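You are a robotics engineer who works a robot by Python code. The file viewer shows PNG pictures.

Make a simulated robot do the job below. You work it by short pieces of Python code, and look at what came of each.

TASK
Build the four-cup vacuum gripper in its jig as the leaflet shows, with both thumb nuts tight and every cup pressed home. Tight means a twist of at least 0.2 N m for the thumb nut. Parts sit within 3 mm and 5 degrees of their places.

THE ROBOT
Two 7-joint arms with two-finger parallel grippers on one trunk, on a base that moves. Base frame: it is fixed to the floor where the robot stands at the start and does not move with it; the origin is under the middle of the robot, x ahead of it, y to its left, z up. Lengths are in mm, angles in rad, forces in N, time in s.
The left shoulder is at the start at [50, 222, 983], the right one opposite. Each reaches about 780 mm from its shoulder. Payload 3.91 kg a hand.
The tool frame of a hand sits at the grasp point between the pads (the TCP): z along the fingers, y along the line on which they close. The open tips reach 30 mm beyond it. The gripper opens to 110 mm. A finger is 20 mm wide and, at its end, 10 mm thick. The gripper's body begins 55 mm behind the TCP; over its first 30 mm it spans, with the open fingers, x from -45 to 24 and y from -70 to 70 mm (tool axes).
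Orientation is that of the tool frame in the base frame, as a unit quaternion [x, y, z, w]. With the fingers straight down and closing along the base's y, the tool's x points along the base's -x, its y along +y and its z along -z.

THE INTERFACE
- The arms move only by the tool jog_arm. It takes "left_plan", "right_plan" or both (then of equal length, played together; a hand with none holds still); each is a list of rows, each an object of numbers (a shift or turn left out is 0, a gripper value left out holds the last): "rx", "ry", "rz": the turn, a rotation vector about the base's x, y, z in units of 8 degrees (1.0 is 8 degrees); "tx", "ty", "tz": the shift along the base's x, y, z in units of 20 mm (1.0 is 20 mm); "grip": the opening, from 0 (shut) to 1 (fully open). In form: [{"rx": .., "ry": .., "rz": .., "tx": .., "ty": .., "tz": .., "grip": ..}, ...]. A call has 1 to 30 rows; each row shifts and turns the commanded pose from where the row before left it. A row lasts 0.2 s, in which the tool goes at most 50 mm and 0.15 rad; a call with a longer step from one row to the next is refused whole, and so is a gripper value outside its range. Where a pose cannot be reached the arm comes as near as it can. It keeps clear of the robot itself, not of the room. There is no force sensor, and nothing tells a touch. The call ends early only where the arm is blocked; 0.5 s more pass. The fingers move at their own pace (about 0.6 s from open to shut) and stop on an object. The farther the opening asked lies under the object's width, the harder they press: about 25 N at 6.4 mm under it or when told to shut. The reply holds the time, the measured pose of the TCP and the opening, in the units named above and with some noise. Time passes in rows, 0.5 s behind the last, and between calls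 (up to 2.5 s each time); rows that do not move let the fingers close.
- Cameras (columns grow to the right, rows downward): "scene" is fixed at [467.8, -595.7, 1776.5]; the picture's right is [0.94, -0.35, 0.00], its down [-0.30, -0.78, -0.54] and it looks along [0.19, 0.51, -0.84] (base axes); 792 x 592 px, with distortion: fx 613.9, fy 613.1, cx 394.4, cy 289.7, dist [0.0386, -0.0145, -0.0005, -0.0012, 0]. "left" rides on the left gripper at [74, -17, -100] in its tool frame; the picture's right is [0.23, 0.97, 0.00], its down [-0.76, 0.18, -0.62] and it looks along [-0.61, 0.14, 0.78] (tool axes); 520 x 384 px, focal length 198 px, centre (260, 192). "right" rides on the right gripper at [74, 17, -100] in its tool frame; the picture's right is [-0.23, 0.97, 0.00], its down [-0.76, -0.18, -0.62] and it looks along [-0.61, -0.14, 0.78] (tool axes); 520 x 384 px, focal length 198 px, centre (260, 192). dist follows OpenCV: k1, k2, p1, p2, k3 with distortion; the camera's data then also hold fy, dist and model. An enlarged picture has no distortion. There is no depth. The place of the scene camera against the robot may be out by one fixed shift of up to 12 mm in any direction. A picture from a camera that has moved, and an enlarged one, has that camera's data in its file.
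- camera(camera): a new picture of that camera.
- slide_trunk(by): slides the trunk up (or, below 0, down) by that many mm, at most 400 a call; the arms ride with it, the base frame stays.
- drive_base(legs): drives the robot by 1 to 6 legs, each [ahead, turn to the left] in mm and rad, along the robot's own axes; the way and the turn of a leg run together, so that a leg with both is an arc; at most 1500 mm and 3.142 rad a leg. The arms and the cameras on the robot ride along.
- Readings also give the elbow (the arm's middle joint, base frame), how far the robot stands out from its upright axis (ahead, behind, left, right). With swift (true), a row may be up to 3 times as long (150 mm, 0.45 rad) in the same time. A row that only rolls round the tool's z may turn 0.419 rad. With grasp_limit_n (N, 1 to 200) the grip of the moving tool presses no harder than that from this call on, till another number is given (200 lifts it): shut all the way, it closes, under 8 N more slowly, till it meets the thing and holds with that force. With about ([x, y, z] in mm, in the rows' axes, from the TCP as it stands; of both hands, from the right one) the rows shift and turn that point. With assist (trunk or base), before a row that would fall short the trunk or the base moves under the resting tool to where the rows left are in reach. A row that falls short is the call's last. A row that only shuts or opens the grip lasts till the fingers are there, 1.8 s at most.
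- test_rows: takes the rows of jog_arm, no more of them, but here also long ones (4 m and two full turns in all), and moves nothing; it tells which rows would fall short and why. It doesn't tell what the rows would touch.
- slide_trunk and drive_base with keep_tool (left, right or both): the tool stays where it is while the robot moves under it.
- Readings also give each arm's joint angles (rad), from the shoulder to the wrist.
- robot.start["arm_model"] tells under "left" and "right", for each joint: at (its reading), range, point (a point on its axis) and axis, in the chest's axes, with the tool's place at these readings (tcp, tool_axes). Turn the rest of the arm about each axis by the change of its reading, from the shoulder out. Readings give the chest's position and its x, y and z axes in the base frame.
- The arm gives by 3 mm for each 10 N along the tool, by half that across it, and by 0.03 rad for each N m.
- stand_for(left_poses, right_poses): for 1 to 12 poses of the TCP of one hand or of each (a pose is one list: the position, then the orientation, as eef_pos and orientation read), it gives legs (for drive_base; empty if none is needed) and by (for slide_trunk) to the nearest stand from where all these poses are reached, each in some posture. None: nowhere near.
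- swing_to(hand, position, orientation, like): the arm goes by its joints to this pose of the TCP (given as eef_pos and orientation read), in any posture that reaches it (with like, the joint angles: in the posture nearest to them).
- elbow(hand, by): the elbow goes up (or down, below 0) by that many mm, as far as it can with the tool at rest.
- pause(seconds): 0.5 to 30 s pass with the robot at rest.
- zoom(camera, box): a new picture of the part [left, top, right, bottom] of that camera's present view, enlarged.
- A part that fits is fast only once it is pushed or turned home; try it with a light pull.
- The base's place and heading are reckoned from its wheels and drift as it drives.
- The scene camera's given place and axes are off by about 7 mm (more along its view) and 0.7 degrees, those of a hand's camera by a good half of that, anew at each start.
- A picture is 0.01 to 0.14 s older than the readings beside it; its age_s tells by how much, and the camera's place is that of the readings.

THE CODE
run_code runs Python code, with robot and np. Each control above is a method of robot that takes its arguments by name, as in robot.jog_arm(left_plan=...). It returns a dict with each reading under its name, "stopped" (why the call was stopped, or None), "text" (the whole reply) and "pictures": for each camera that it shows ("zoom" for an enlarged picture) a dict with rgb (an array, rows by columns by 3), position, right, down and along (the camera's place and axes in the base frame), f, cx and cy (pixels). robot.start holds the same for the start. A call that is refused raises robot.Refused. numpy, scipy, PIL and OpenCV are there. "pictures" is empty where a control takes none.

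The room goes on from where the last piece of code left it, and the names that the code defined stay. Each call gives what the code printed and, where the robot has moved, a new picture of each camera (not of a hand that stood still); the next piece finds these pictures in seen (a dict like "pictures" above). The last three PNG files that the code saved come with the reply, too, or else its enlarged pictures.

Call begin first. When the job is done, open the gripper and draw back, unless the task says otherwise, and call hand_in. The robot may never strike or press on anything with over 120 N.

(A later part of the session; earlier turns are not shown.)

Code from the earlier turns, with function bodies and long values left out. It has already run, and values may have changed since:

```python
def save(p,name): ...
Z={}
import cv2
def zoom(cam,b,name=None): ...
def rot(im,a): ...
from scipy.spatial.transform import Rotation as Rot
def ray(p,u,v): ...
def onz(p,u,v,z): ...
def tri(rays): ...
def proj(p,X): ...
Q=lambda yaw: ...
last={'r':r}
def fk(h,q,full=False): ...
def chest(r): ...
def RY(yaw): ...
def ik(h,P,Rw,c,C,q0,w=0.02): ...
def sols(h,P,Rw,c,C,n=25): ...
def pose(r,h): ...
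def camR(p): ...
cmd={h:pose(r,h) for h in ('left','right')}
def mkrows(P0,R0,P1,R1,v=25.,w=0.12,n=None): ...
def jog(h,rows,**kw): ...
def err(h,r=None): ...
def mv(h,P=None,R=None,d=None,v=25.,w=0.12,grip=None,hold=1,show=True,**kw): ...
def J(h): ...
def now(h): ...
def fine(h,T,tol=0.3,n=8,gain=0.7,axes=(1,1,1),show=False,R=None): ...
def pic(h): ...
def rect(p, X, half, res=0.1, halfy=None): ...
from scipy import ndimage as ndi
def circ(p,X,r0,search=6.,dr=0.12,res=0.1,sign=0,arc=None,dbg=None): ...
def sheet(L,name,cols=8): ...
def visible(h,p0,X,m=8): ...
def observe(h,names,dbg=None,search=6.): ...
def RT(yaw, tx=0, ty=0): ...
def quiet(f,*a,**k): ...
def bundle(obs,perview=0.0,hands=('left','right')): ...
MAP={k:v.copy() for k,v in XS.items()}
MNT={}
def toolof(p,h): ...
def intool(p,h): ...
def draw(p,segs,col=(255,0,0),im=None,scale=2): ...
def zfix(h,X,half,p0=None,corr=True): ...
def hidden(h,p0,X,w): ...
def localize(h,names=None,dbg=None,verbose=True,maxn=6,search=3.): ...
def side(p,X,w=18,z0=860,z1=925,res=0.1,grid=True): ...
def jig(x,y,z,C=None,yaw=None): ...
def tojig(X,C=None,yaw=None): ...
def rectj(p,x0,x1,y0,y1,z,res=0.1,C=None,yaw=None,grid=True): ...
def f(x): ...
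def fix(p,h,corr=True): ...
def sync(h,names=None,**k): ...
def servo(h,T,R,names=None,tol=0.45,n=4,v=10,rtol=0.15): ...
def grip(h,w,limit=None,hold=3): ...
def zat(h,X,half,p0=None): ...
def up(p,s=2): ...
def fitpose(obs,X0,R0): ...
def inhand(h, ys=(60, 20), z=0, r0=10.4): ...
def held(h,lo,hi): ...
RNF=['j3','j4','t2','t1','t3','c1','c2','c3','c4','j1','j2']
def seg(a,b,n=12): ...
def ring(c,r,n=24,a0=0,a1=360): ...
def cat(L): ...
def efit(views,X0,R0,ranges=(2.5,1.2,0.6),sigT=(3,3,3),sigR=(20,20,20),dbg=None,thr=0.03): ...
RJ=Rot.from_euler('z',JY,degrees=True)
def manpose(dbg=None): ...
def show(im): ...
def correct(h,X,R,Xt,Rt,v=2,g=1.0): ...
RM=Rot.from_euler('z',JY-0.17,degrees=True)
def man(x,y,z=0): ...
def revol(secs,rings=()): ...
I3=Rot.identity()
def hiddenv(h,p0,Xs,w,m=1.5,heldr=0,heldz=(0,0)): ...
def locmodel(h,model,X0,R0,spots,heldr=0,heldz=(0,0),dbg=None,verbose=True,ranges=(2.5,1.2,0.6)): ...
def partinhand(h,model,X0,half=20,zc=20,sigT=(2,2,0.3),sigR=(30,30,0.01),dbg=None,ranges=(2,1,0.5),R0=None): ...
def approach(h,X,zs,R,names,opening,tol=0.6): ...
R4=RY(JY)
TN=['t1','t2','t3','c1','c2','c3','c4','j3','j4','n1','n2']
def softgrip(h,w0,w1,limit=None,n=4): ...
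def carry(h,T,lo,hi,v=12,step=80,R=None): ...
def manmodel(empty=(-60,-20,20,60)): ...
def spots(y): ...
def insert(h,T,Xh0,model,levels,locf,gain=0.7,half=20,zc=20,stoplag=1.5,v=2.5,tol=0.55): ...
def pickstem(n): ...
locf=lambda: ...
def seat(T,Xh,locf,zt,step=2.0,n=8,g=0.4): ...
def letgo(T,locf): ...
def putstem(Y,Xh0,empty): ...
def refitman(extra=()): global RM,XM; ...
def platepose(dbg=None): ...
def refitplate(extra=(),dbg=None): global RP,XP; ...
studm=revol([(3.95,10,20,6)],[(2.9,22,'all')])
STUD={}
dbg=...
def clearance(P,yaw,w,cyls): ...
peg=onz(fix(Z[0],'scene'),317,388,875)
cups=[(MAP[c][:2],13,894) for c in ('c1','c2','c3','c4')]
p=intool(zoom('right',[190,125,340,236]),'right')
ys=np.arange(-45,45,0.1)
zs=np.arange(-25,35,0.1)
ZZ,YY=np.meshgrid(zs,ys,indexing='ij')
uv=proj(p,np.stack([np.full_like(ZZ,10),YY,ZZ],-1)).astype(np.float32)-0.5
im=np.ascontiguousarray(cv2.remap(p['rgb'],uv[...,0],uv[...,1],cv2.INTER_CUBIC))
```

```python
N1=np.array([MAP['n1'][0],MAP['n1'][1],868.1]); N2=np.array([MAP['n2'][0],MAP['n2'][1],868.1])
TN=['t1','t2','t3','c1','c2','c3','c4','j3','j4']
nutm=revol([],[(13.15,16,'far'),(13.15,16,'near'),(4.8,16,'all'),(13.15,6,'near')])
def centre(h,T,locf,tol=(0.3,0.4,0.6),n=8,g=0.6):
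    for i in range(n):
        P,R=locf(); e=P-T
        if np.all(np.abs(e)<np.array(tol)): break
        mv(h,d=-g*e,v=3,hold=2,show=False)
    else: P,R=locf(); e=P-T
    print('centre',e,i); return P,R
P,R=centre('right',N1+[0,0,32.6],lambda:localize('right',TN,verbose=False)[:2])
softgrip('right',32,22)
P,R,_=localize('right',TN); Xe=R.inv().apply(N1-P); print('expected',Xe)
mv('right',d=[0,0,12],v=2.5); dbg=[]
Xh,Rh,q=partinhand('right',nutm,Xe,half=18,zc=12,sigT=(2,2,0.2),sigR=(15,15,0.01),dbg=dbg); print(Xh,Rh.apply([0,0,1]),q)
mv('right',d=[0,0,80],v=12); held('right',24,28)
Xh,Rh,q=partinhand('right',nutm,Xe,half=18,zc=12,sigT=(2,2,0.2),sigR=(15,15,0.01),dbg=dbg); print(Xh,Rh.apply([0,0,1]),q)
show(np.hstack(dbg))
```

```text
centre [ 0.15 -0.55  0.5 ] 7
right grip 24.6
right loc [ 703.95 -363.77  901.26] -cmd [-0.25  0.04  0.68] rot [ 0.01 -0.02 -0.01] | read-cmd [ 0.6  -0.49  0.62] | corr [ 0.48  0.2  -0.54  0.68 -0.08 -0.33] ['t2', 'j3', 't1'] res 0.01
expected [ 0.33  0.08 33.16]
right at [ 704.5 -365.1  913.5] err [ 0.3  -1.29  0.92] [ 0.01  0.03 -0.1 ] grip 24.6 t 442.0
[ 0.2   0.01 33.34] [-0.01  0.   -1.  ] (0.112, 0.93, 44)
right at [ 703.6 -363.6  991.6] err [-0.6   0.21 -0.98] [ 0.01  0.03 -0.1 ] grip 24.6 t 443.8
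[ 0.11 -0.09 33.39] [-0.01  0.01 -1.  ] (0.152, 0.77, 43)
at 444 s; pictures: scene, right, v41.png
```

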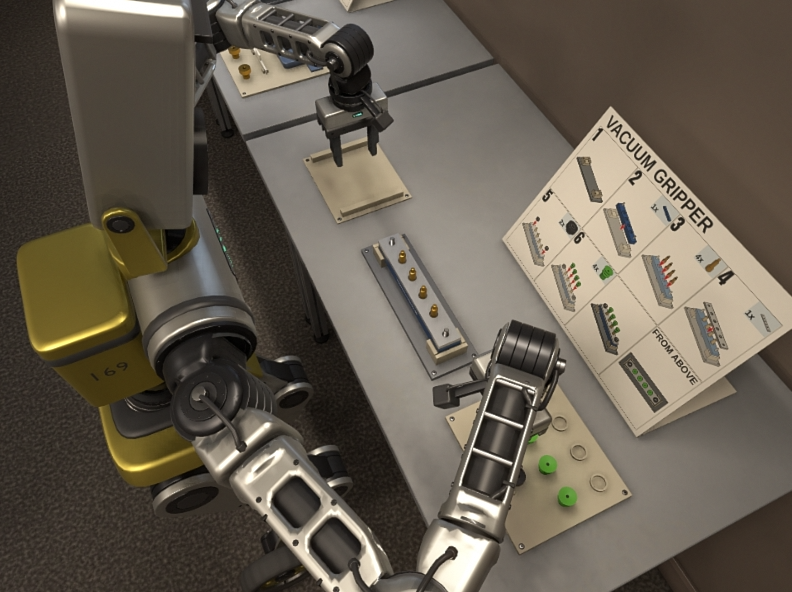

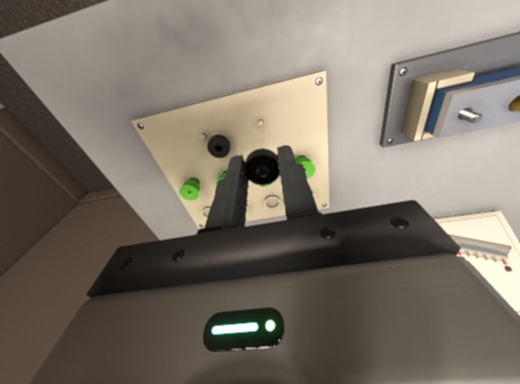

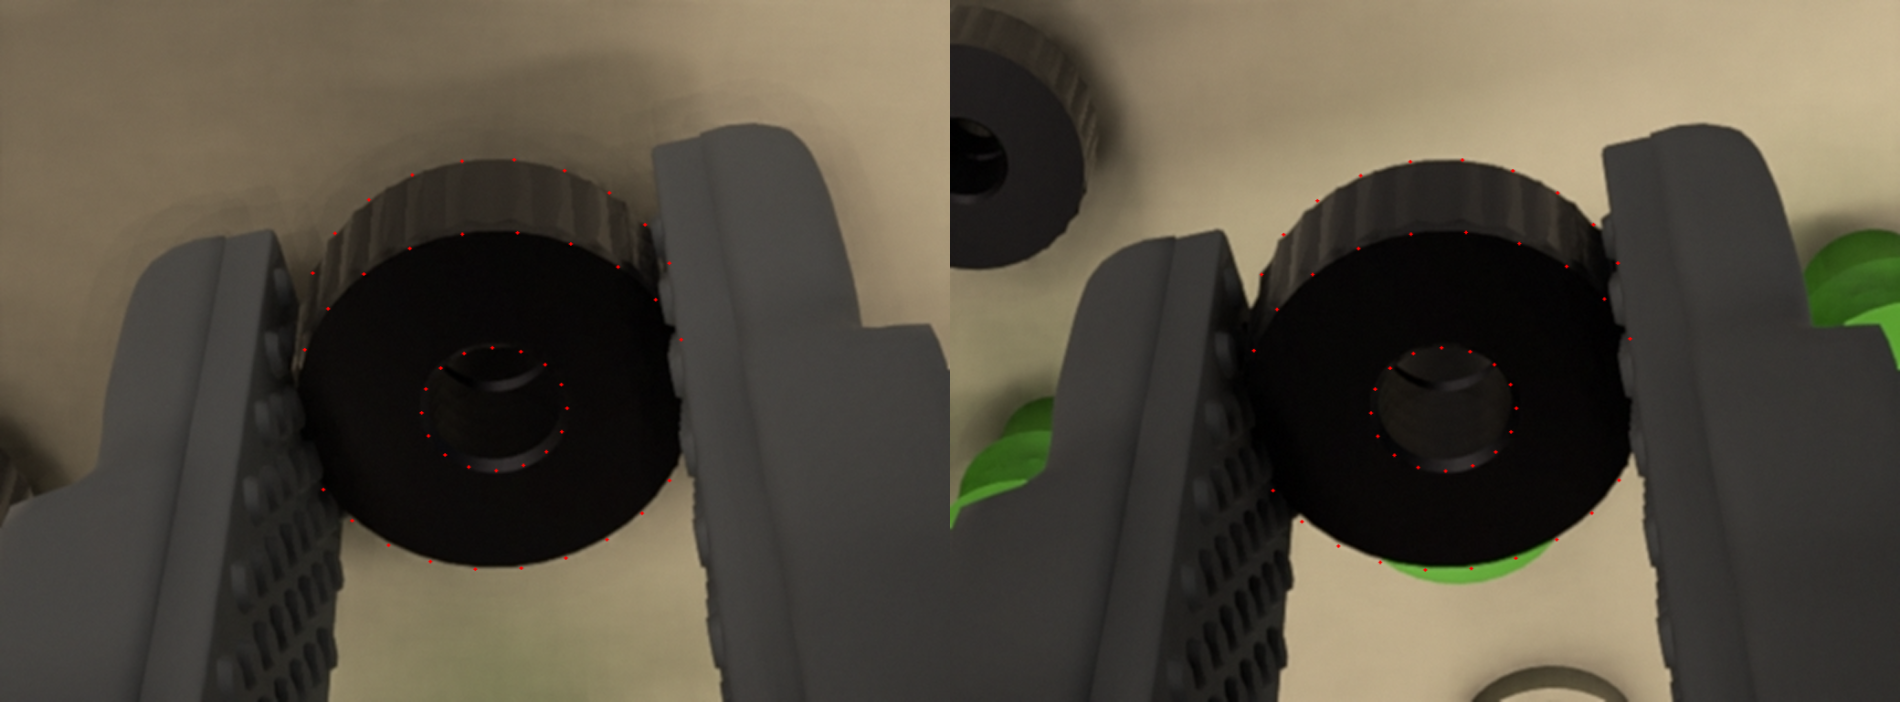

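```python
mv('left',[650,380,1020],v=30)
nutm=revol([],[(12.95,16,'far'),(12.95,16,'near'),(4.8,16,'all'),(12.95,6,'near')])
for n in ('n1','n2'): MAP.pop(n,None)
SY=-102; TS=STUD[SY].copy(); TS[2]=927.9
carry('right',[TS[0],TS[1],990],23.5,27,v=12)
print(last['r']['text'])
def roll(h,deg,step=20.,hold=2,dz=0.,**kw):
    """turn about the vertical through the TCP (positive = anticlockwise from above)"""
    n=int(np.ceil(abs(deg)/step)); P,R=cmd[h]
    rows=[dict(rz=float(deg/n/8),**({'tz':float(dz/n/20)} if dz else {})) for i in range(n)]+[dict(tx=0.)]*hold
    r=jog(h,rows,**kw); cmd[h]=(P+np.array([0,0,dz]),Rot.from_euler('z',deg,degrees=True)*R); return r
def yawof(R):
    x=R.apply([-1,0,0]); return np.degrees(np.arctan2(x[1],x[0]))
print(robot.test_rows(right_plan=[dict(rz=1.0)]*26)['text'])
```

```text
left at [ 649.7  382.6 1018. ] err [-0.3  2.6 -2. ] [ 0.22 -0.18 -0.06] grip 55.7 t 445.8
t: 450.7
left_eef_pos: [649.8, 382.1, 1017.8]
left_orientation: [0.73, -0.683, -0.002, -0.004]
left_grip_width: 55.7
left_joint angles: [1.611, 1.477, -1.363, 1.871, -1.503, 1.806, -1.169]
left_elbow: [378.2, 454.4, 1141.3]
right_eef_pos: [712.4, -180.9, 990.2]
right_orientation: [-0.035, 0.999, 0.002, 0.0]
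right_grip_width: 24.6
right_joint angles: [1.78, 0.74, -1.656, 2.0, 1.735, -1.553, 1.251]
right_elbow: [619.3, -454.8, 1182.6]
right joints allow a turn about the tool's z of: [1.745, -4.189]
trunk travel left (down, up): [-375.0, 108.0]
robot x, y, heading: [317.4, -67.8, 0.073]
stands out: [432.0, 293.0, 575.0, 469.0]
chest position: [316.5, -68.5, 1134.9]
chest axes: [[0.9976, 0.0689, 0.0], [-0.0689, 0.9976, 0.0001], [0.0, -0.0001, 1.0]]
every row is in reach
at 451 s; pictures: scene, right, left
```

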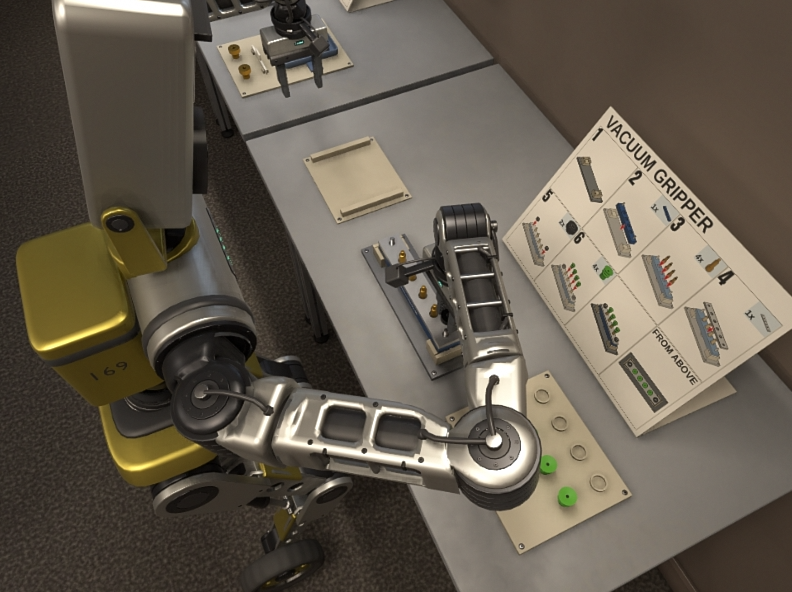

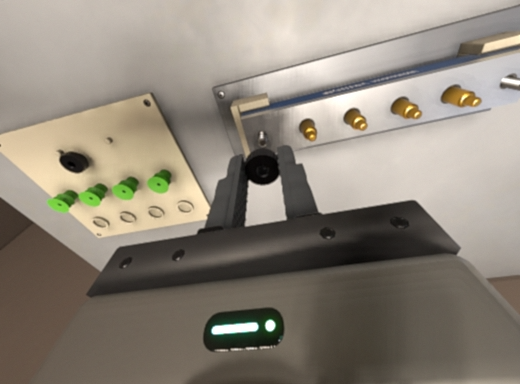

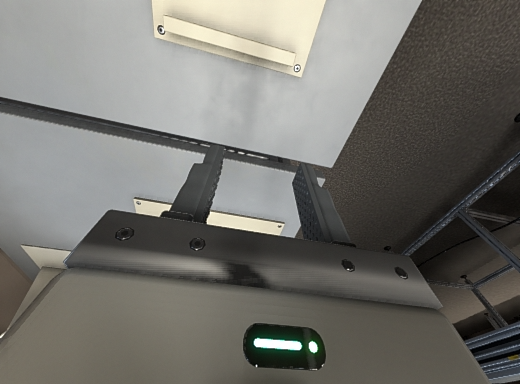

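```python
JN=['j1','j2','j3','j4','t2','t1','t3','c1','c2','c3','c4','r1','r3']
pm=cat([seg((-20,-118,0),(20,-118,0),20),seg((20,-118,0),(20,118,0),80),seg((-20,-118,0),(-20,118,0),80),seg((-20,118,0),(20,118,0),20)])
mv('right',[TS[0],TS[1],966],v=8,hold=2); sync('right',JN)
mv('right',[TS[0],TS[1],966],R4,v=8,hold=2)
for dg in (0,-80,80,45,45,45,45,40):
    if dg: roll('right',dg)
    P,R,_=localize('right',JN); print('   yaw',round(yawof(R),2),'off',P-TS,'tilt',R.apply([0,0,1])[:2]*57.3,J('right'))
```

```text
right at [ 710.7 -182.2  966.6] err [ 0.01 -2.32  0.6 ] [ 0.13  0.04 -0.1 ] grip 24.6 t 451.8
right loc [ 711.34 -182.16  966.17] -cmd [ 0.65 -2.27  0.17] rot [ 0.03  0.02 -0.01] | read-cmd [ 0.01 -2.32  0.6 ] | corr [ 0.23  0.47 -0.17  0.6  -0.86 -1.41] ['j3', 't2', 'c1'] res 0.04
right at [ 711.9 -180.2  966.3] err [ 1.21 -0.32  0.3 ] [-0.23  0.11  0.21] grip 24.6 t 452.5
right loc [ 710.98 -179.28  965.95] -cmd [ 0.3   0.61 -0.05] rot [-0.28  0.13  0.16] | read-cmd [ 1.21 -0.32  0.3 ] | corr [ 0.42 -0.49 -0.13  0.17 -0.46  0.3 ] ['j3', 't2', 'c1', 'c2', 'c3'] res 0.02
   yaw 4.08 off [ 0.3   0.61 38.05] tilt [-0.13 -0.28] [ 1.76  0.73 -1.71  2.01  1.69 -1.5   1.26]
right loc [ 709.77 -179.5   966.25] -cmd [-0.92  0.38  0.25] rot [0.02 0.43 0.16] | read-cmd [1.71 1.78 0.7 ] | corr [0. 0. 0. 0. 0. 0.] [] res None
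   yaw -75.92 off [-0.92  0.38 38.35] tilt [-0.43  0.02] [ 1.79  0.73 -1.74  2.    1.72 -1.48  2.65]
right loc [ 710.75 -178.31  966.83] -cmd [0.06 1.57 0.83] rot [-0.23  0.12  0.01] | read-cmd [1.41 2.18 0.7 ] | corr [ 0.4   0.19 -0.64 -0.09 -1.07 -0.32] ['j3', 't2', 'c1', 'c2'] res 0.06
   yaw 3.93 off [ 0.06  1.57 38.93] tilt [-0.12 -0.23] [ 1.75  0.73 -1.7   2.01  1.69 -1.51  1.27]
right loc [ 710.63 -177.35  967.15] -cmd [-0.06  2.54  1.15] rot [-0.2  -0.11 -0.04] | read-cmd [2.41 2.28 2.6 ] | corr [ 0.43 -0.62 -0.9   0.95 -0.16 -0.96] ['j3', 'j4', 'c1', 'c2'] res 0.03
   yaw 48.88 off [-0.06  2.54 39.25] tilt [ 0.11 -0.2 ] [ 1.72  0.73 -1.67  2.01  1.68 -1.53  0.49]
right loc [ 710.25 -177.42  966.6 ] -cmd [-0.43  2.46  0.6 ] rot [-0.11 -0.07 -0.08] | read-cmd [-0.19  2.58 -0.1 ] | corr [-0.19 -0.16  0.04 -0.09  0.13 -0.14] ['j3', 'j4'] res 0.01
   yaw 93.84 off [-0.43  2.46 38.7 ] tilt [ 0.07 -0.11] [ 1.7   0.73 -1.64  2.01  1.66 -1.54 -0.29]
right loc [ 710.1  -177.31  966.57] -cmd [-0.59  2.57  0.57] rot [ 0.22 -0.07 -0.14] | read-cmd [ 0.21  2.78 -0.1 ] | corr [-0.3  -0.18 -1.7   0.17  0.01 -0.37] ['j4', 'j3', 't2'] res 0.03
   yaw 138.78 off [-0.59  2.57 38.67] tilt [0.07 0.22] [ 1.67  0.74 -1.62  2.01  1.65 -1.55 -1.08]
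right loc [ 710.09 -177.98  966.34] -cmd [-0.6   1.91  0.34] rot [ 0.18  0.16 -0.02] | read-cmd [1.41 1.38 1.3 ] | corr [-0.18 -0.53  1.11  0.33 -0.39 -0.02] ['j4', 'c1', 't2', 'j2'] res 0.02
   yaw -176.1 off [-0.6   1.91 38.44] tilt [-0.16  0.18] [ 1.65  0.73 -1.59  2.01  1.63 -1.57 -1.87]
right loc [ 709.34 -177.9   966.55] -cmd [-1.35  1.98  0.55] rot [-0.01  0.17 -0.22] | read-cmd [0.21 2.18 1.8 ] | corr [-0.21 -0.12 -0.63  0.24  0.04 -0.32] ['j4', 'c1'] res 0.01
   yaw -136.3 off [-1.35  1.98 38.65] tilt [-0.17 -0.01] [ 1.63  0.73 -1.58  2.01  1.63 -1.58 -2.56]
at 461 s; pictures: scene, right, 2060_zoom.png, 2063_zoom.png, 2064_zoom.png
```

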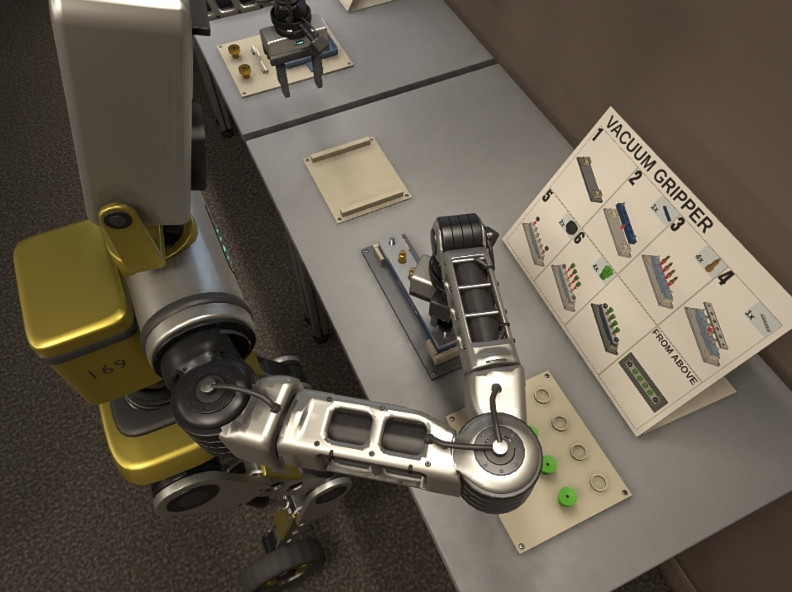

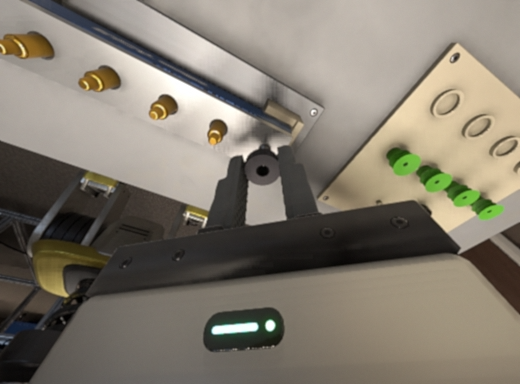

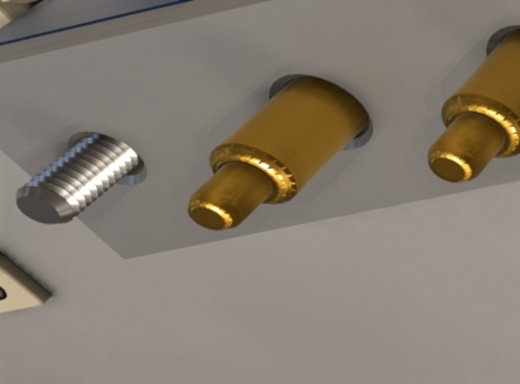

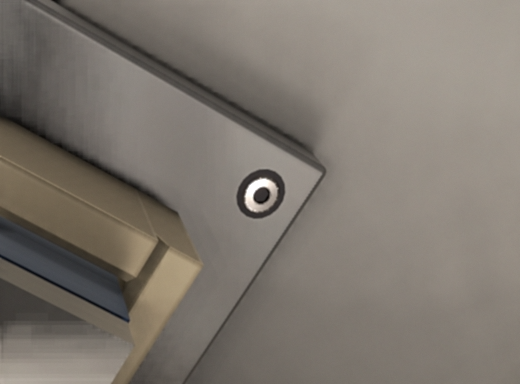

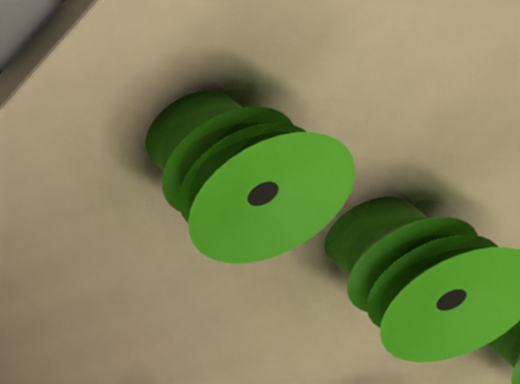

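```python
def locplate(y=None,verbose=False,dbg=None):
    y=SY if y is None else y; s=np.sign(y)
    sp=[(XP+RP.apply([0,y-s*45,0]),(22,25,4)),(XP+RP.apply([0,y+s*2,0]),(24,20,4))]
    return locmodel('right',pm,XP,RP,sp,heldr=13.5,heldz=(16,34),verbose=verbose,dbg=dbg)
locj=lambda: localize('right',JN,verbose=False)[:2]
Xn=np.array([0.25,0,33.2])
mv('right',d=[0.8,-1.8,-2.5],v=3,hold=2,show=False)
def noff(show=True):
    P1,R1=locj(); P2,R2=locplate(); e1=P1+R1.apply(Xn)-TS; e2=P2+R2.apply(Xn)-TS
    if show: print('  nut off (marks)',e1,'(plate)',e2,'yaw',round(yawof(R1),2),'lag',round(P1[2]-cmd['right'][0][2],2))
    return (e1+e2)/2 if np.abs(e1-e2).max()<1 else e1
e=noff()
for i in range(6):
    if np.hypot(e[0],e[1])<0.45 and e[2]<2.6: break
    mv('right',d=[-0.6*e[0],-0.6*e[1],0.7*(1.6-e[2])],v=3,hold=2,show=False); e=noff()
cmd['right']=(TS+e-cmd['right'][1].apply(Xn),cmd['right'][1])
for z in (-1,-3,-5,-7,-9):
    mv('right',d=[-0.4*e[0],-0.4*e[1],-2.0 if z<-1 else z-e[2]],v=2,hold=2,show=False); e0=e; e=noff()
    if e[2]-(cmd['right'][0][2]-Xn[2]-TS[2])>1.5: break
dbg=[];Xh,Rh,q=partinhand('right',nutm,Xn,half=18,zc=12,sigT=(2,2,0.2),sigR=(15,15,0.01),dbg=dbg); print(Xh,Rh.apply([0,0,1]),q); show(dbg[0])
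```

```text
nut off (marks) [-0.66  0.74  3.3 ] (plate) [-0.67  0.61  3.42] yaw -136.24 lag 0.9
  nut off (marks) [-0.07 -0.62  2.15] (plate) [-0.13  0.31  2.34] yaw -136.27 lag 0.98
  nut off (marks) [ 0.89 -0.81 -0.68] (plate) [ 0.71  0.59 -0.8 ] yaw -136.25 lag 0.32
  nut off (marks) [-0.12 -0.47 -3.04] (plate) [-2.81  1.15 -3.23] yaw -136.24 lag -0.04
  nut off (marks) [-0.14 -0.35 -5.45] (plate) [-0.08 -0.14 -5.18] yaw -136.24 lag -0.45
  nut off (marks) [ 0.    0.31 -8.03] (plate) [ 0.07  2.07 -7.69] yaw -136.22 lag -1.03
  nut off (marks) [-0.14  0.03 -9.16] (plate) [-0.1  -0.03 -8.85] yaw -136.26 lag -0.16
[ 0.16  0.18 33.09] [ 0.01 -0.   -1.  ] (0.047, 1.0, 46)
at 467 s; pictures: scene, right, v42.png
```

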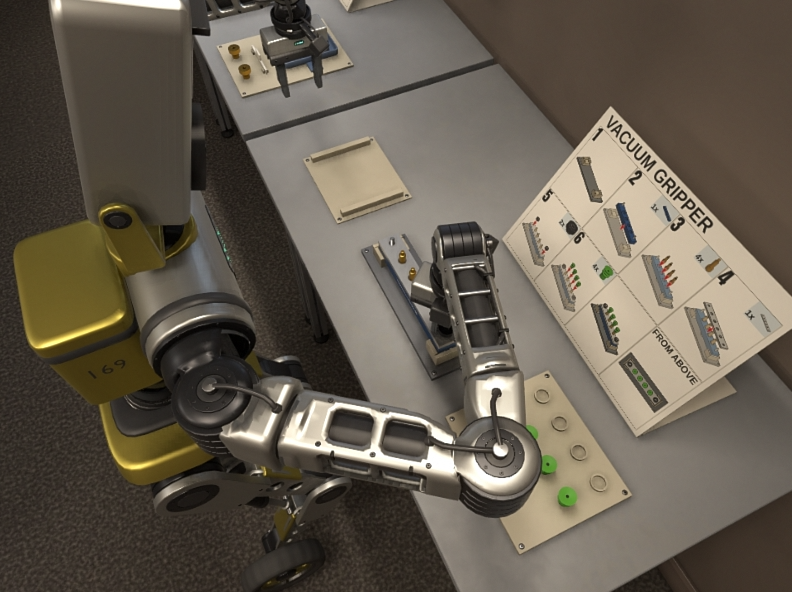

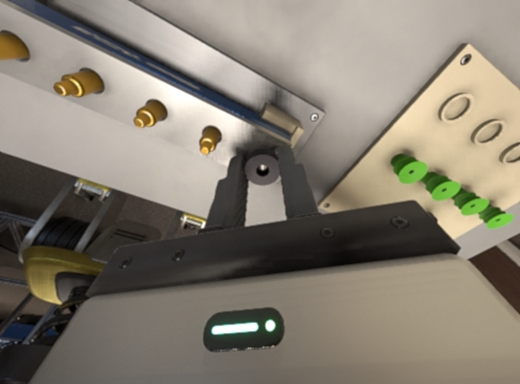

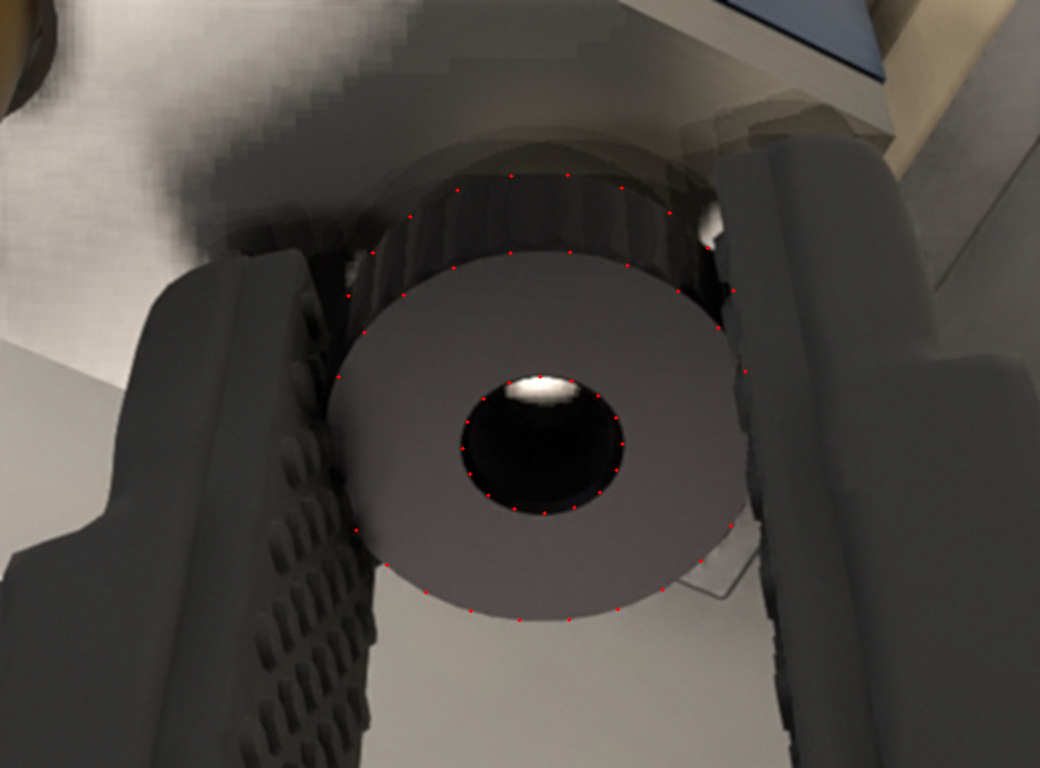

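```python
def noff(show=True):
    P1,R1=locj(); e1=P1+R1.apply(Xn)-TS
    if show: print('  nut off',e1,'yaw',round(yawof(R1),2),'yaw lag',round((yawof(R1)-yawof(cmd['right'][1])+180)%360-180,2),'lag',P1-cmd['right'][0],'grip',last['r']['right_grip_width'])
    return e1
for i in range(6):
    mv('right',d=[0,0,-1.0],v=2,hold=2,show=False); e=noff()
    if e[2]-(cmd['right'][0][2]-Xn[2]-TS[2])>1.6: break
dbg=[];Xh,Rh,q=partinhand('right',nutm,Xn,half=18,zc=12,sigT=(2,2,0.2),sigR=(15,15,0.01),dbg=dbg); print(Xh,Rh.apply([0,0,1]),q); show(dbg[0])
```

```text
nut off [-0.15  0.03 -9.14] yaw -136.26 yaw lag -0.18 lag [ 0.23 -0.33  0.86] grip 24.6
  nut off [-0.15  0.06 -9.12] yaw -136.27 yaw lag -0.19 lag [ 0.22 -0.32  1.88] grip 24.6
[ 0.15  0.22 33.09] [ 0.01 -0.   -1.  ] (0.046, 1.0, 46)
at 468 s; pictures: scene, v43.png
```

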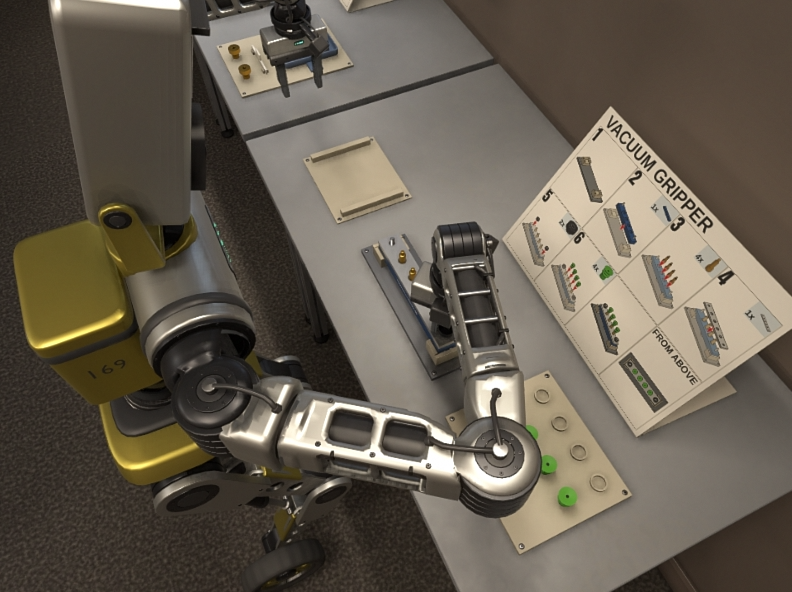

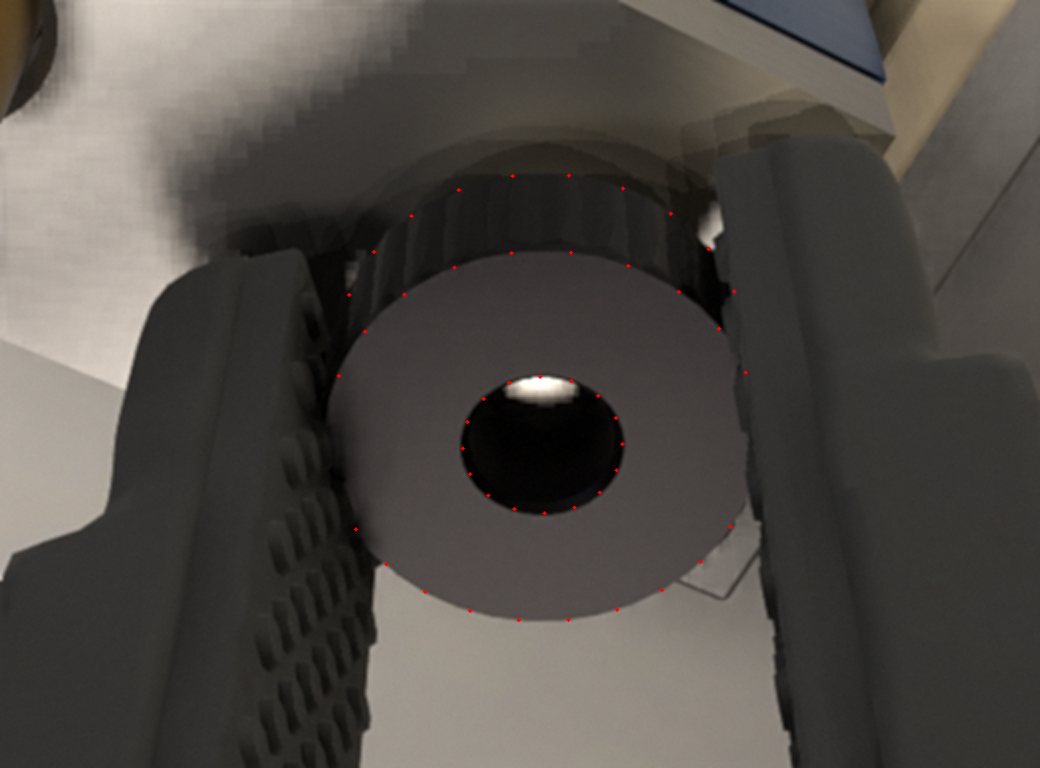

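```python
for dg in (-40,-45,-45,-45,-45,-40):
    roll('right',dg,step=15); e=noff()
dbg=[];Xh,Rh,q=partinhand('right',nutm,Xn,half=18,zc=12,sigT=(2,2,0.2),sigR=(15,15,0.01),dbg=dbg); print(Xh,Rh.apply([0,0,1]),q,J('right')); show(dbg[0])
```

```text
nut off [ 0.01  0.1  -9.1 ] yaw -175.86 yaw lag 0.22 lag [ 0.26 -0.25  1.9 ] grip 24.6
  nut off [ 0.12  0.05 -9.31] yaw 138.8 yaw lag -0.12 lag [ 0.29 -0.13  1.69] grip 24.6
  nut off [ 0.27 -0.13 -9.49] yaw 93.61 yaw lag -0.31 lag [ 0.58 -0.08  1.51] grip 24.6
  nut off [ 0.16 -0.27 -9.59] yaw 48.68 yaw lag -0.24 lag [ 0.73 -0.1   1.41] grip 24.6
  nut off [-0.12 -0.26 -9.72] yaw 3.78 yaw lag -0.14 lag [ 0.64 -0.29  1.28] grip 24.6
  nut off [ -0.02  -0.34 -10.23] yaw -36.17 yaw lag -0.09 lag [ 0.87 -0.61  0.77] grip 24.6
[ 0.27  0.1  33.15] [-0. -0. -1.] (0.063, 0.93, 44) [ 1.61  0.74 -1.62  2.01  1.59 -1.54  1.97]
at 475 s; pictures: scene, right, v44.png
```

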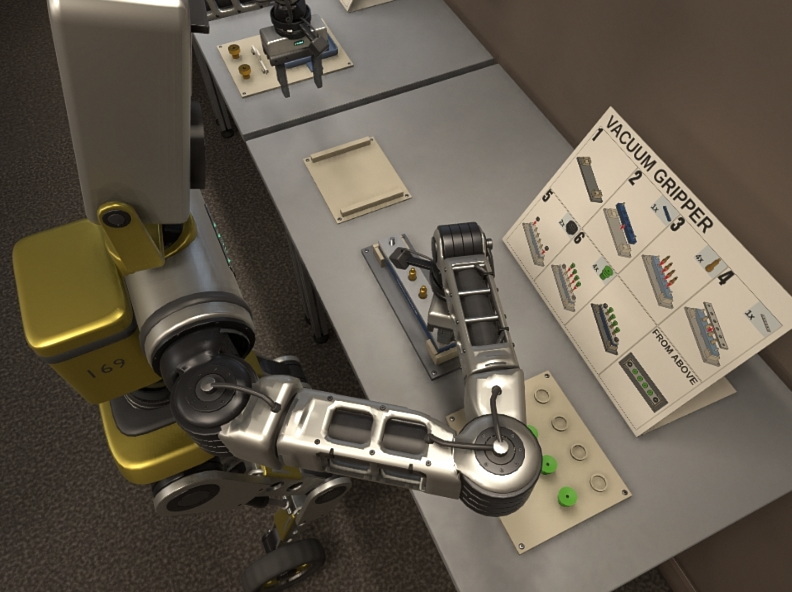

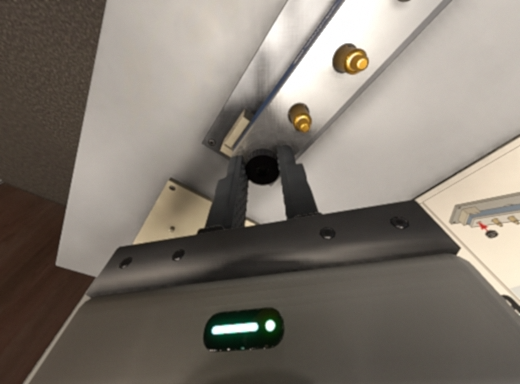

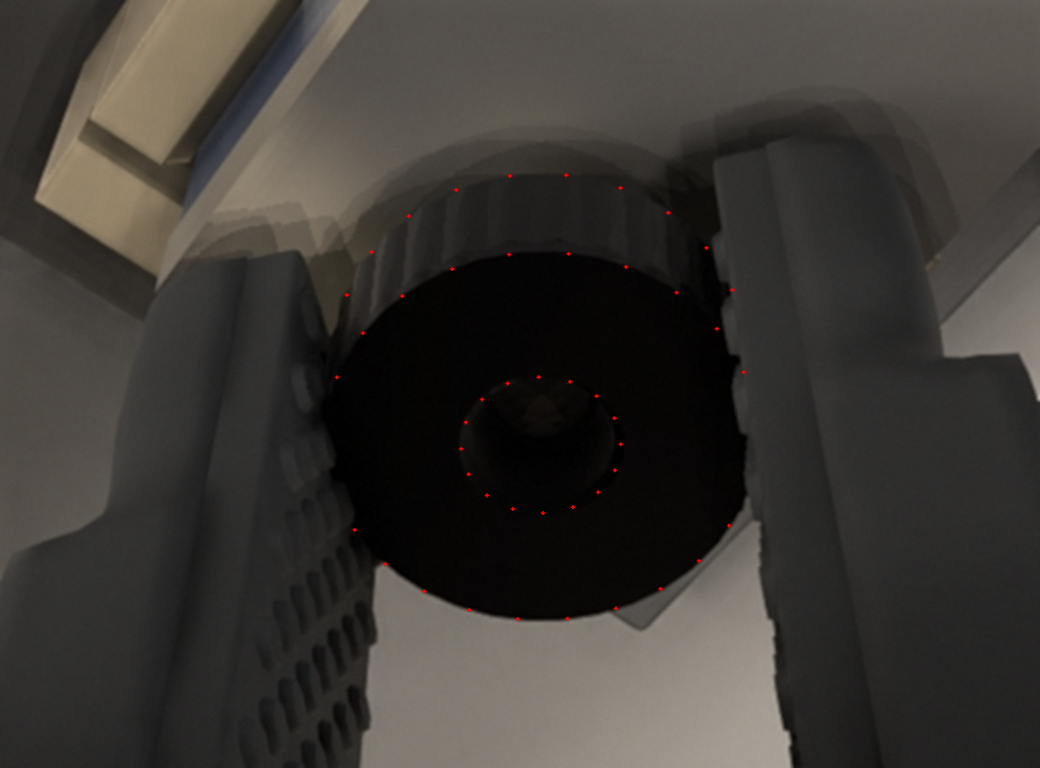

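```python
def strip(zt_=None):
    zt_=Xn[2] if zt_ is None else zt_
    p0=intool(pic('right'),'right'); p=intool(zat('right',np.array([6,0,zt_-12]),13,p0),'right')
    a0=np.arctan2(MNT['right'][0][1],MNT['right'][0][0]); th=a0+np.radians(np.arange(-60,60,0.2)); zz=np.arange(zt_-18,zt_-4,0.1); ZZ,TT=np.meshgrid(zz,th,indexing='ij')
    uv=proj(p,np.stack([Xn[0]+12.9*np.cos(TT),Xn[1]+12.9*np.sin(TT),ZZ],-1)).astype(np.float32)-0.5
    g=cv2.remap(p['rgb'],uv[...,0],uv[...,1],cv2.INTER_CUBIC).astype(np.float32).mean(2)
    prof=np.log(g[40:100].mean(0)+5); prof-=ndi.gaussian_filter1d(prof,30)
    im=np.clip(g/np.percentile(g[40:100],98)*220,0,255).astype(np.uint8)
    return prof,np.degrees(th),np.dstack([im]*3)
prof,th,im=strip(); Ns=np.arange(16,45); print([(int(N),round(float(abs((prof*np.hanning(len(prof))*np.exp(-1j*N*np.radians(th))).sum())),1)) for N in Ns])
def nutfit(dbg=None):
    P,R=locj(); Xe=Xn.copy()
    X,R_,q=efit([(zfix('right',P+R.apply(Xe)+[0,0,12],18),nutm)],np.array([TS[0],TS[1],(P+R.apply(Xe))[2]]),I3,sigT=(0.3,0.3,1.5),sigR=(2,2,0.01),ranges=(1.5,0.8,0.5),dbg=dbg)
    return X,q,P,R
def regrip(zn,back):
    """open, wind back by 'back' degrees, centre on the nut (its underside at zn) and close"""
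    global Xn
    grip('right',34,hold=1); roll('right',back,step=20,hold=3)
    P,R=centre('right',np.array([TS[0],TS[1],zn+32.9]),locj,tol=(0.55,0.55,0.6),n=5)
    X,q,P,R=nutfit(); cmd['right']=(P,R); print(' nut seen at',X-TS,q)
    Xn=np.array([0,0,P[2]-zn]); softgrip('right',30,22,n=2); held('right',23,27)
    Xn=R.inv().apply(np.array([TS[0],TS[1],zn])-P)*[1,0,1]
roll('right',-40,step=15); zn=TS[2]-9.72-1.25*80/360
for k in range(2):
    regrip(zn,300); mv('right',d=[0,0,-0.7],show=False,hold=1)
    for dg in (-130,-90,-80):
        roll('right',dg,step=15); zn+=1.25*dg/360; e=noff(); print('    expected z',round(zn-TS[2],2))
```

```text
[(16, 0.7), (17, 0.6), (18, 0.4), (19, 0.6), (20, 0.6), (21, 0.0), (22, 1.2), (23, 2.7), (24, 4.5), (25, 6.3), (26, 7.2), (27, 6.7), (28, 4.8), (29, 3.6), (30, 5.8), (31, 8.2), (32, 9.2), (33, 8.4), (34, 6.4), (35, 3.9), (36, 1.9), (37, 1.0), (38, 1.0), (39, 0.8), (40, 0.6), (41, 0.7), (42, 0.6), (43, 0.4), (44, 0.2)]
right grip 33.6 t 476.9
centre [ 0.01  0.36 -0.27] 2
 nut seen at [ 0.48  0.07 -9.69] (0.031, 1.0, 44)
right grip 24.6
  nut off [  0.55   0.18 -10.33] yaw 93.57 yaw lag -0.29 lag [ 0.45 -0.4   0.37] grip 24.6
    expected z -10.45
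  nut off [  0.84  -0.08 -10.75] yaw 3.83 yaw lag -0.04 lag [ 0.68 -0.32 -0.05] grip 24.6
    expected z -10.76
  nut off [ 0.06  0.84 -9.14] yaw -76.3 yaw lag -0.16 lag [0.21 0.74 1.56] grip 24.6
    expected z -11.04
right grip 33.6 t 491.9
centre [-0.03 -0.27 -0.48] 2
 nut seen at [  0.82   0.15 -10.85] (0.053, 0.93, 44)
right grip 24.7
  nut off [  0.15   0.74 -11.53] yaw 94.08 yaw lag 0.1 lag [0.12 1.17 0.21] grip 24.7
    expected z -11.49
  nut off [  0.78   0.05 -11.78] yaw 3.84 yaw lag -0.14 lag [ 0.98  0.39 -0.04] grip 24.7
    expected z -11.8
  nut off [ -2.3    0.22 -11.78] yaw -76.3 yaw lag -0.29 lag [-2.15  0.36 -0.04] grip 24.7
    expected z -12.08
at 505 s; pictures: scene, right, 2241_zoom.png, 2242_zoom.png, 2243_zoom.png
```

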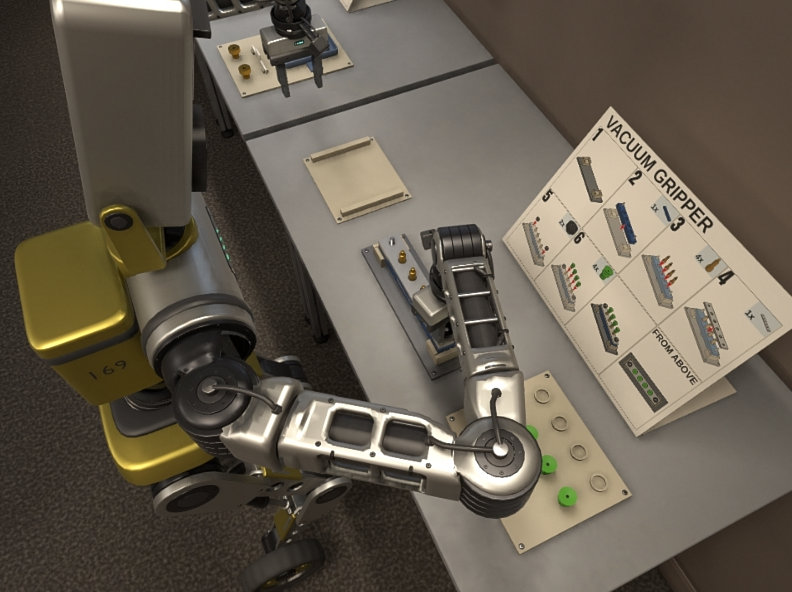

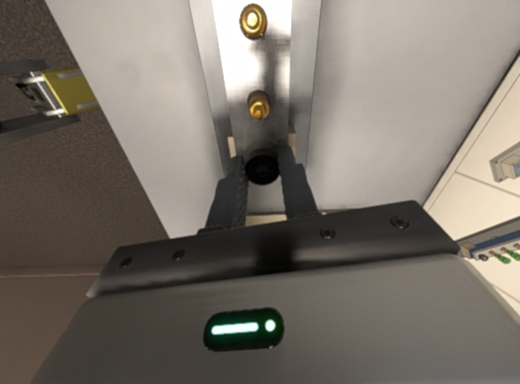

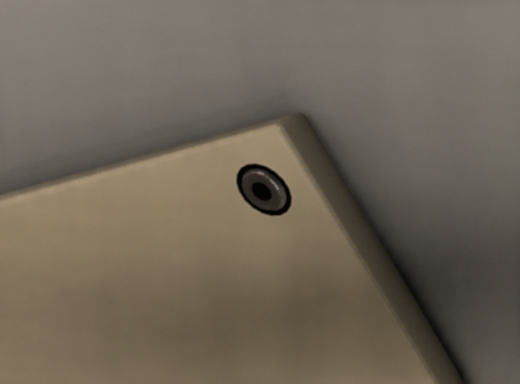

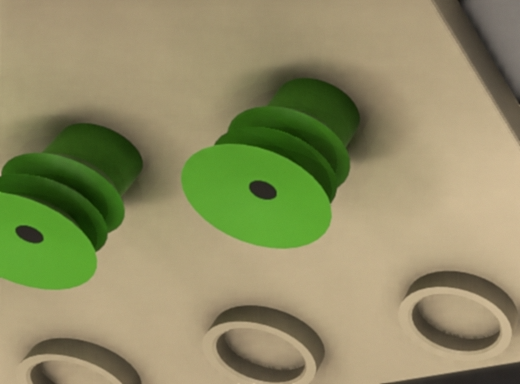

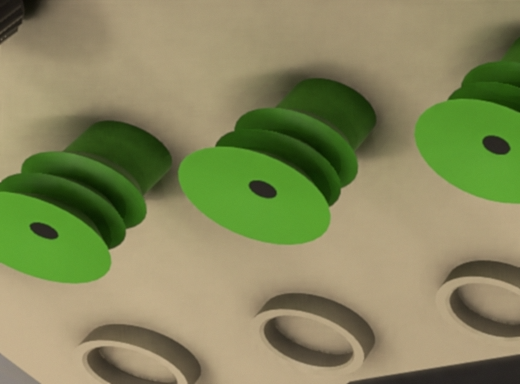

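```python
TS[:2]+=np.array([0.5,0.1])
regrip(zn,300); mv('right',d=[0,0,-0.7],show=False,hold=1)
ims=[strip()[2]]
for dg in (-130,-90,-40,-40):
    roll('right',dg,step=15); zn+=1.25*dg/360; e=noff(); print('    expected z',round(zn-TS[2],2)); ims.append(strip()[2])
show(np.vstack(ims))
```

```text
right grip 33.4 t 505.6
centre [-0.49 -0.37  0.27] 3
 nut seen at [  0.01   0.25 -11.02] (0.032, 0.93, 44)
right grip 24.8
  nut off [ -0.15  -0.41 -12.72] yaw 93.61 yaw lag -0.35 lag [0.17 0.65 0.06] grip 24.8
    expected z -12.53
  nut off [ -0.86  -0.19 -13.1 ] yaw 3.98 yaw lag 0.02 lag [ 0.38  0.4  -0.32] grip 24.8
    expected z -12.85
  nut off [ -0.78  -0.07 -13.4 ] yaw -35.96 yaw lag 0.08 lag [ 0.35  0.07 -0.63] grip 24.8
    expected z -12.98
  nut off [ -0.84   1.24 -12.11] yaw -76.22 yaw lag -0.18 lag [0.03 1.07 0.67] grip 24.8
    expected z -13.12
at 520 s; pictures: scene, v45.png
```

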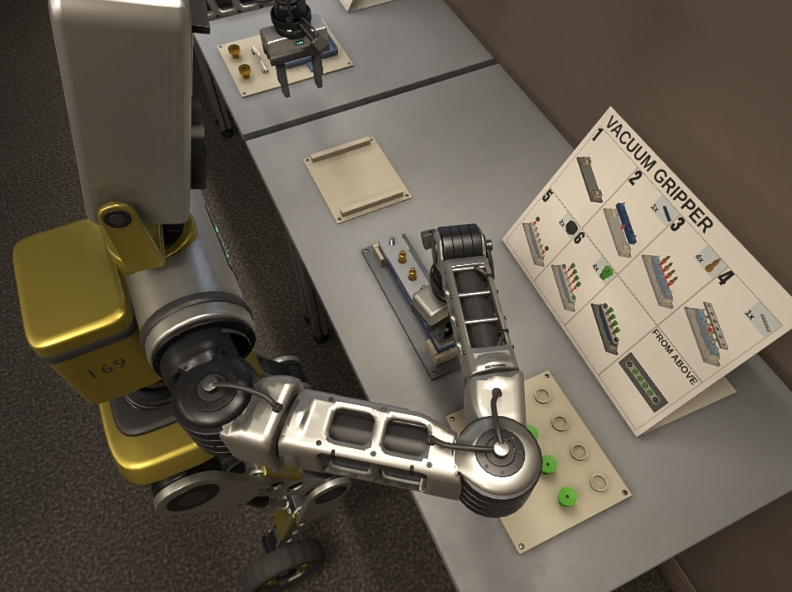

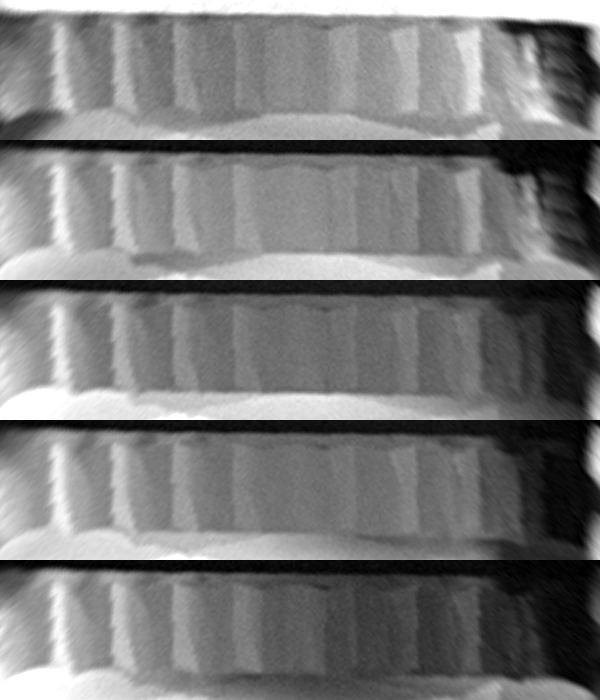

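```python
def slipof(p0,p1):
    a=p0[60:540]; best=[]
    for s in range(-32,33): 
        b=p1[60+s:540+s]; best.append((a*b).sum()/np.sqrt((a*a).sum()*(b*b).sum()))
    k=int(np.argmax(best)); return round((k-32)*0.2,1),round(float(best[k]),2)
TS[:2]+=np.array([-0.4,-0.1])
regrip(zn,300); mv('right',d=[0,0,-0.5],show=False,hold=1)
prev,_,im=strip(); ims=[im]; tot=0
for i in range(14):
    dg=-40 if i<2 else -16
    roll('right',dg,step=8,hold=3); zn+=1.25*dg/360; tot+=dg; e=noff(); pr_,_,im=strip(); s=slipof(prev,pr_); prev=pr_; ims.append(im); print('    turned',tot,'exp z',round(zn-TS[2],2),'slip',s)
    P,R=locj(); lag=(yawof(R)-yawof(cmd['right'][1])+180)%360-180
    if abs(s[0])>1 or lag>0.9: break
show(np.vstack(ims[-5:]))
```

```text
right grip 33.8 t 520.5
centre [-0.04 -0.32 -0.4 ] 0
 nut seen at [  0.38   0.24 -12.8 ] (0.056, 0.93, 45)
right grip 24.6
  nut off [  0.04   0.14 -13.11] yaw -175.95 yaw lag -0.13 lag [-0.17  0.32  0.52] grip 24.6
    turned -40 exp z -13.26 slip (0.0, 0.92)
  nut off [  0.25   0.35 -13.34] yaw 144.09 yaw lag -0.09 lag [0.02 0.72 0.29] grip 24.6
    turned -80 exp z -13.4 slip (0.0, 0.9)
  nut off [  0.32   0.38 -13.41] yaw 128.06 yaw lag -0.12 lag [0.13 0.82 0.21] grip 24.6
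    turned -96 exp z -13.46 slip (0.0, 0.95)
  nut off [  0.09   0.36 -13.39] yaw 112.1 yaw lag -0.08 lag [-0.08  0.87  0.23] grip 24.6
    turned -112 exp z -13.51 slip (0.0, 0.98)
  nut off [  0.65   0.48 -13.38] yaw 96.12 yaw lag -0.06 lag [0.59 1.08 0.24] grip 24.6
    turned -128 exp z -13.57 slip (0.0, 0.98)
  nut off [  0.99   0.35 -13.11] yaw 80.09 yaw lag -0.09 lag [0.98 1.01 0.51] grip 24.6
    turned -144 exp z -13.62 slip (-0.2, 0.98)
  nut off [  1.06   0.26 -13.43] yaw 63.97 yaw lag -0.21 lag [1.18 0.96 0.19] grip 24.6
    turned -160 exp z -13.68 slip (-0.2, 0.98)
  nut off [  0.35   0.26 -13.26] yaw 47.94 yaw lag -0.24 lag [0.48 0.84 0.37] grip 24.6
    turned -176 exp z -13.73 slip (-0.2, 0.98)
  nut off [  1.05   0.27 -12.26] yaw 32.25 yaw lag 0.07 lag [1.23 0.92 1.36] grip 24.6
    turned -192 exp z -13.79 slip (-0.2, 0.74)
  nut off [  0.86   0.11 -12.96] yaw 15.97 yaw lag -0.21 lag [1.1  0.69 0.67] grip 24.6
    turned -208 exp z -13.85 slip (0.0, 0.95)
  nut off [  0.62   0.05 -13.06] yaw 0.13 yaw lag -0.05 lag [0.9  0.55 0.56] grip 24.6
    turned -224 exp z -13.9 slip (0.0, 0.98)
  nut off [  0.18  -0.2  -13.23] yaw -15.8 yaw lag 0.02 lag [0.48 0.18 0.4 ] grip 24.6
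    turned -240 exp z -13.96 slip (-0.2, 0.96)
  nut off [  0.    -0.18 -13.34] yaw -31.9 yaw lag -0.08 lag [0.36 0.06 0.28] grip 24.6
    turned -256 exp z -14.01 slip (-0.2, 0.95)
  nut off [ -0.06  -0.4  -13.28] yaw -47.8 yaw lag 0.02 lag [ 0.27 -0.21  0.35] grip 24.6
    turned -272 exp z -14.07 slip (-1.6, 0.94)
at 545 s; pictures: scene, right, v46.png
```

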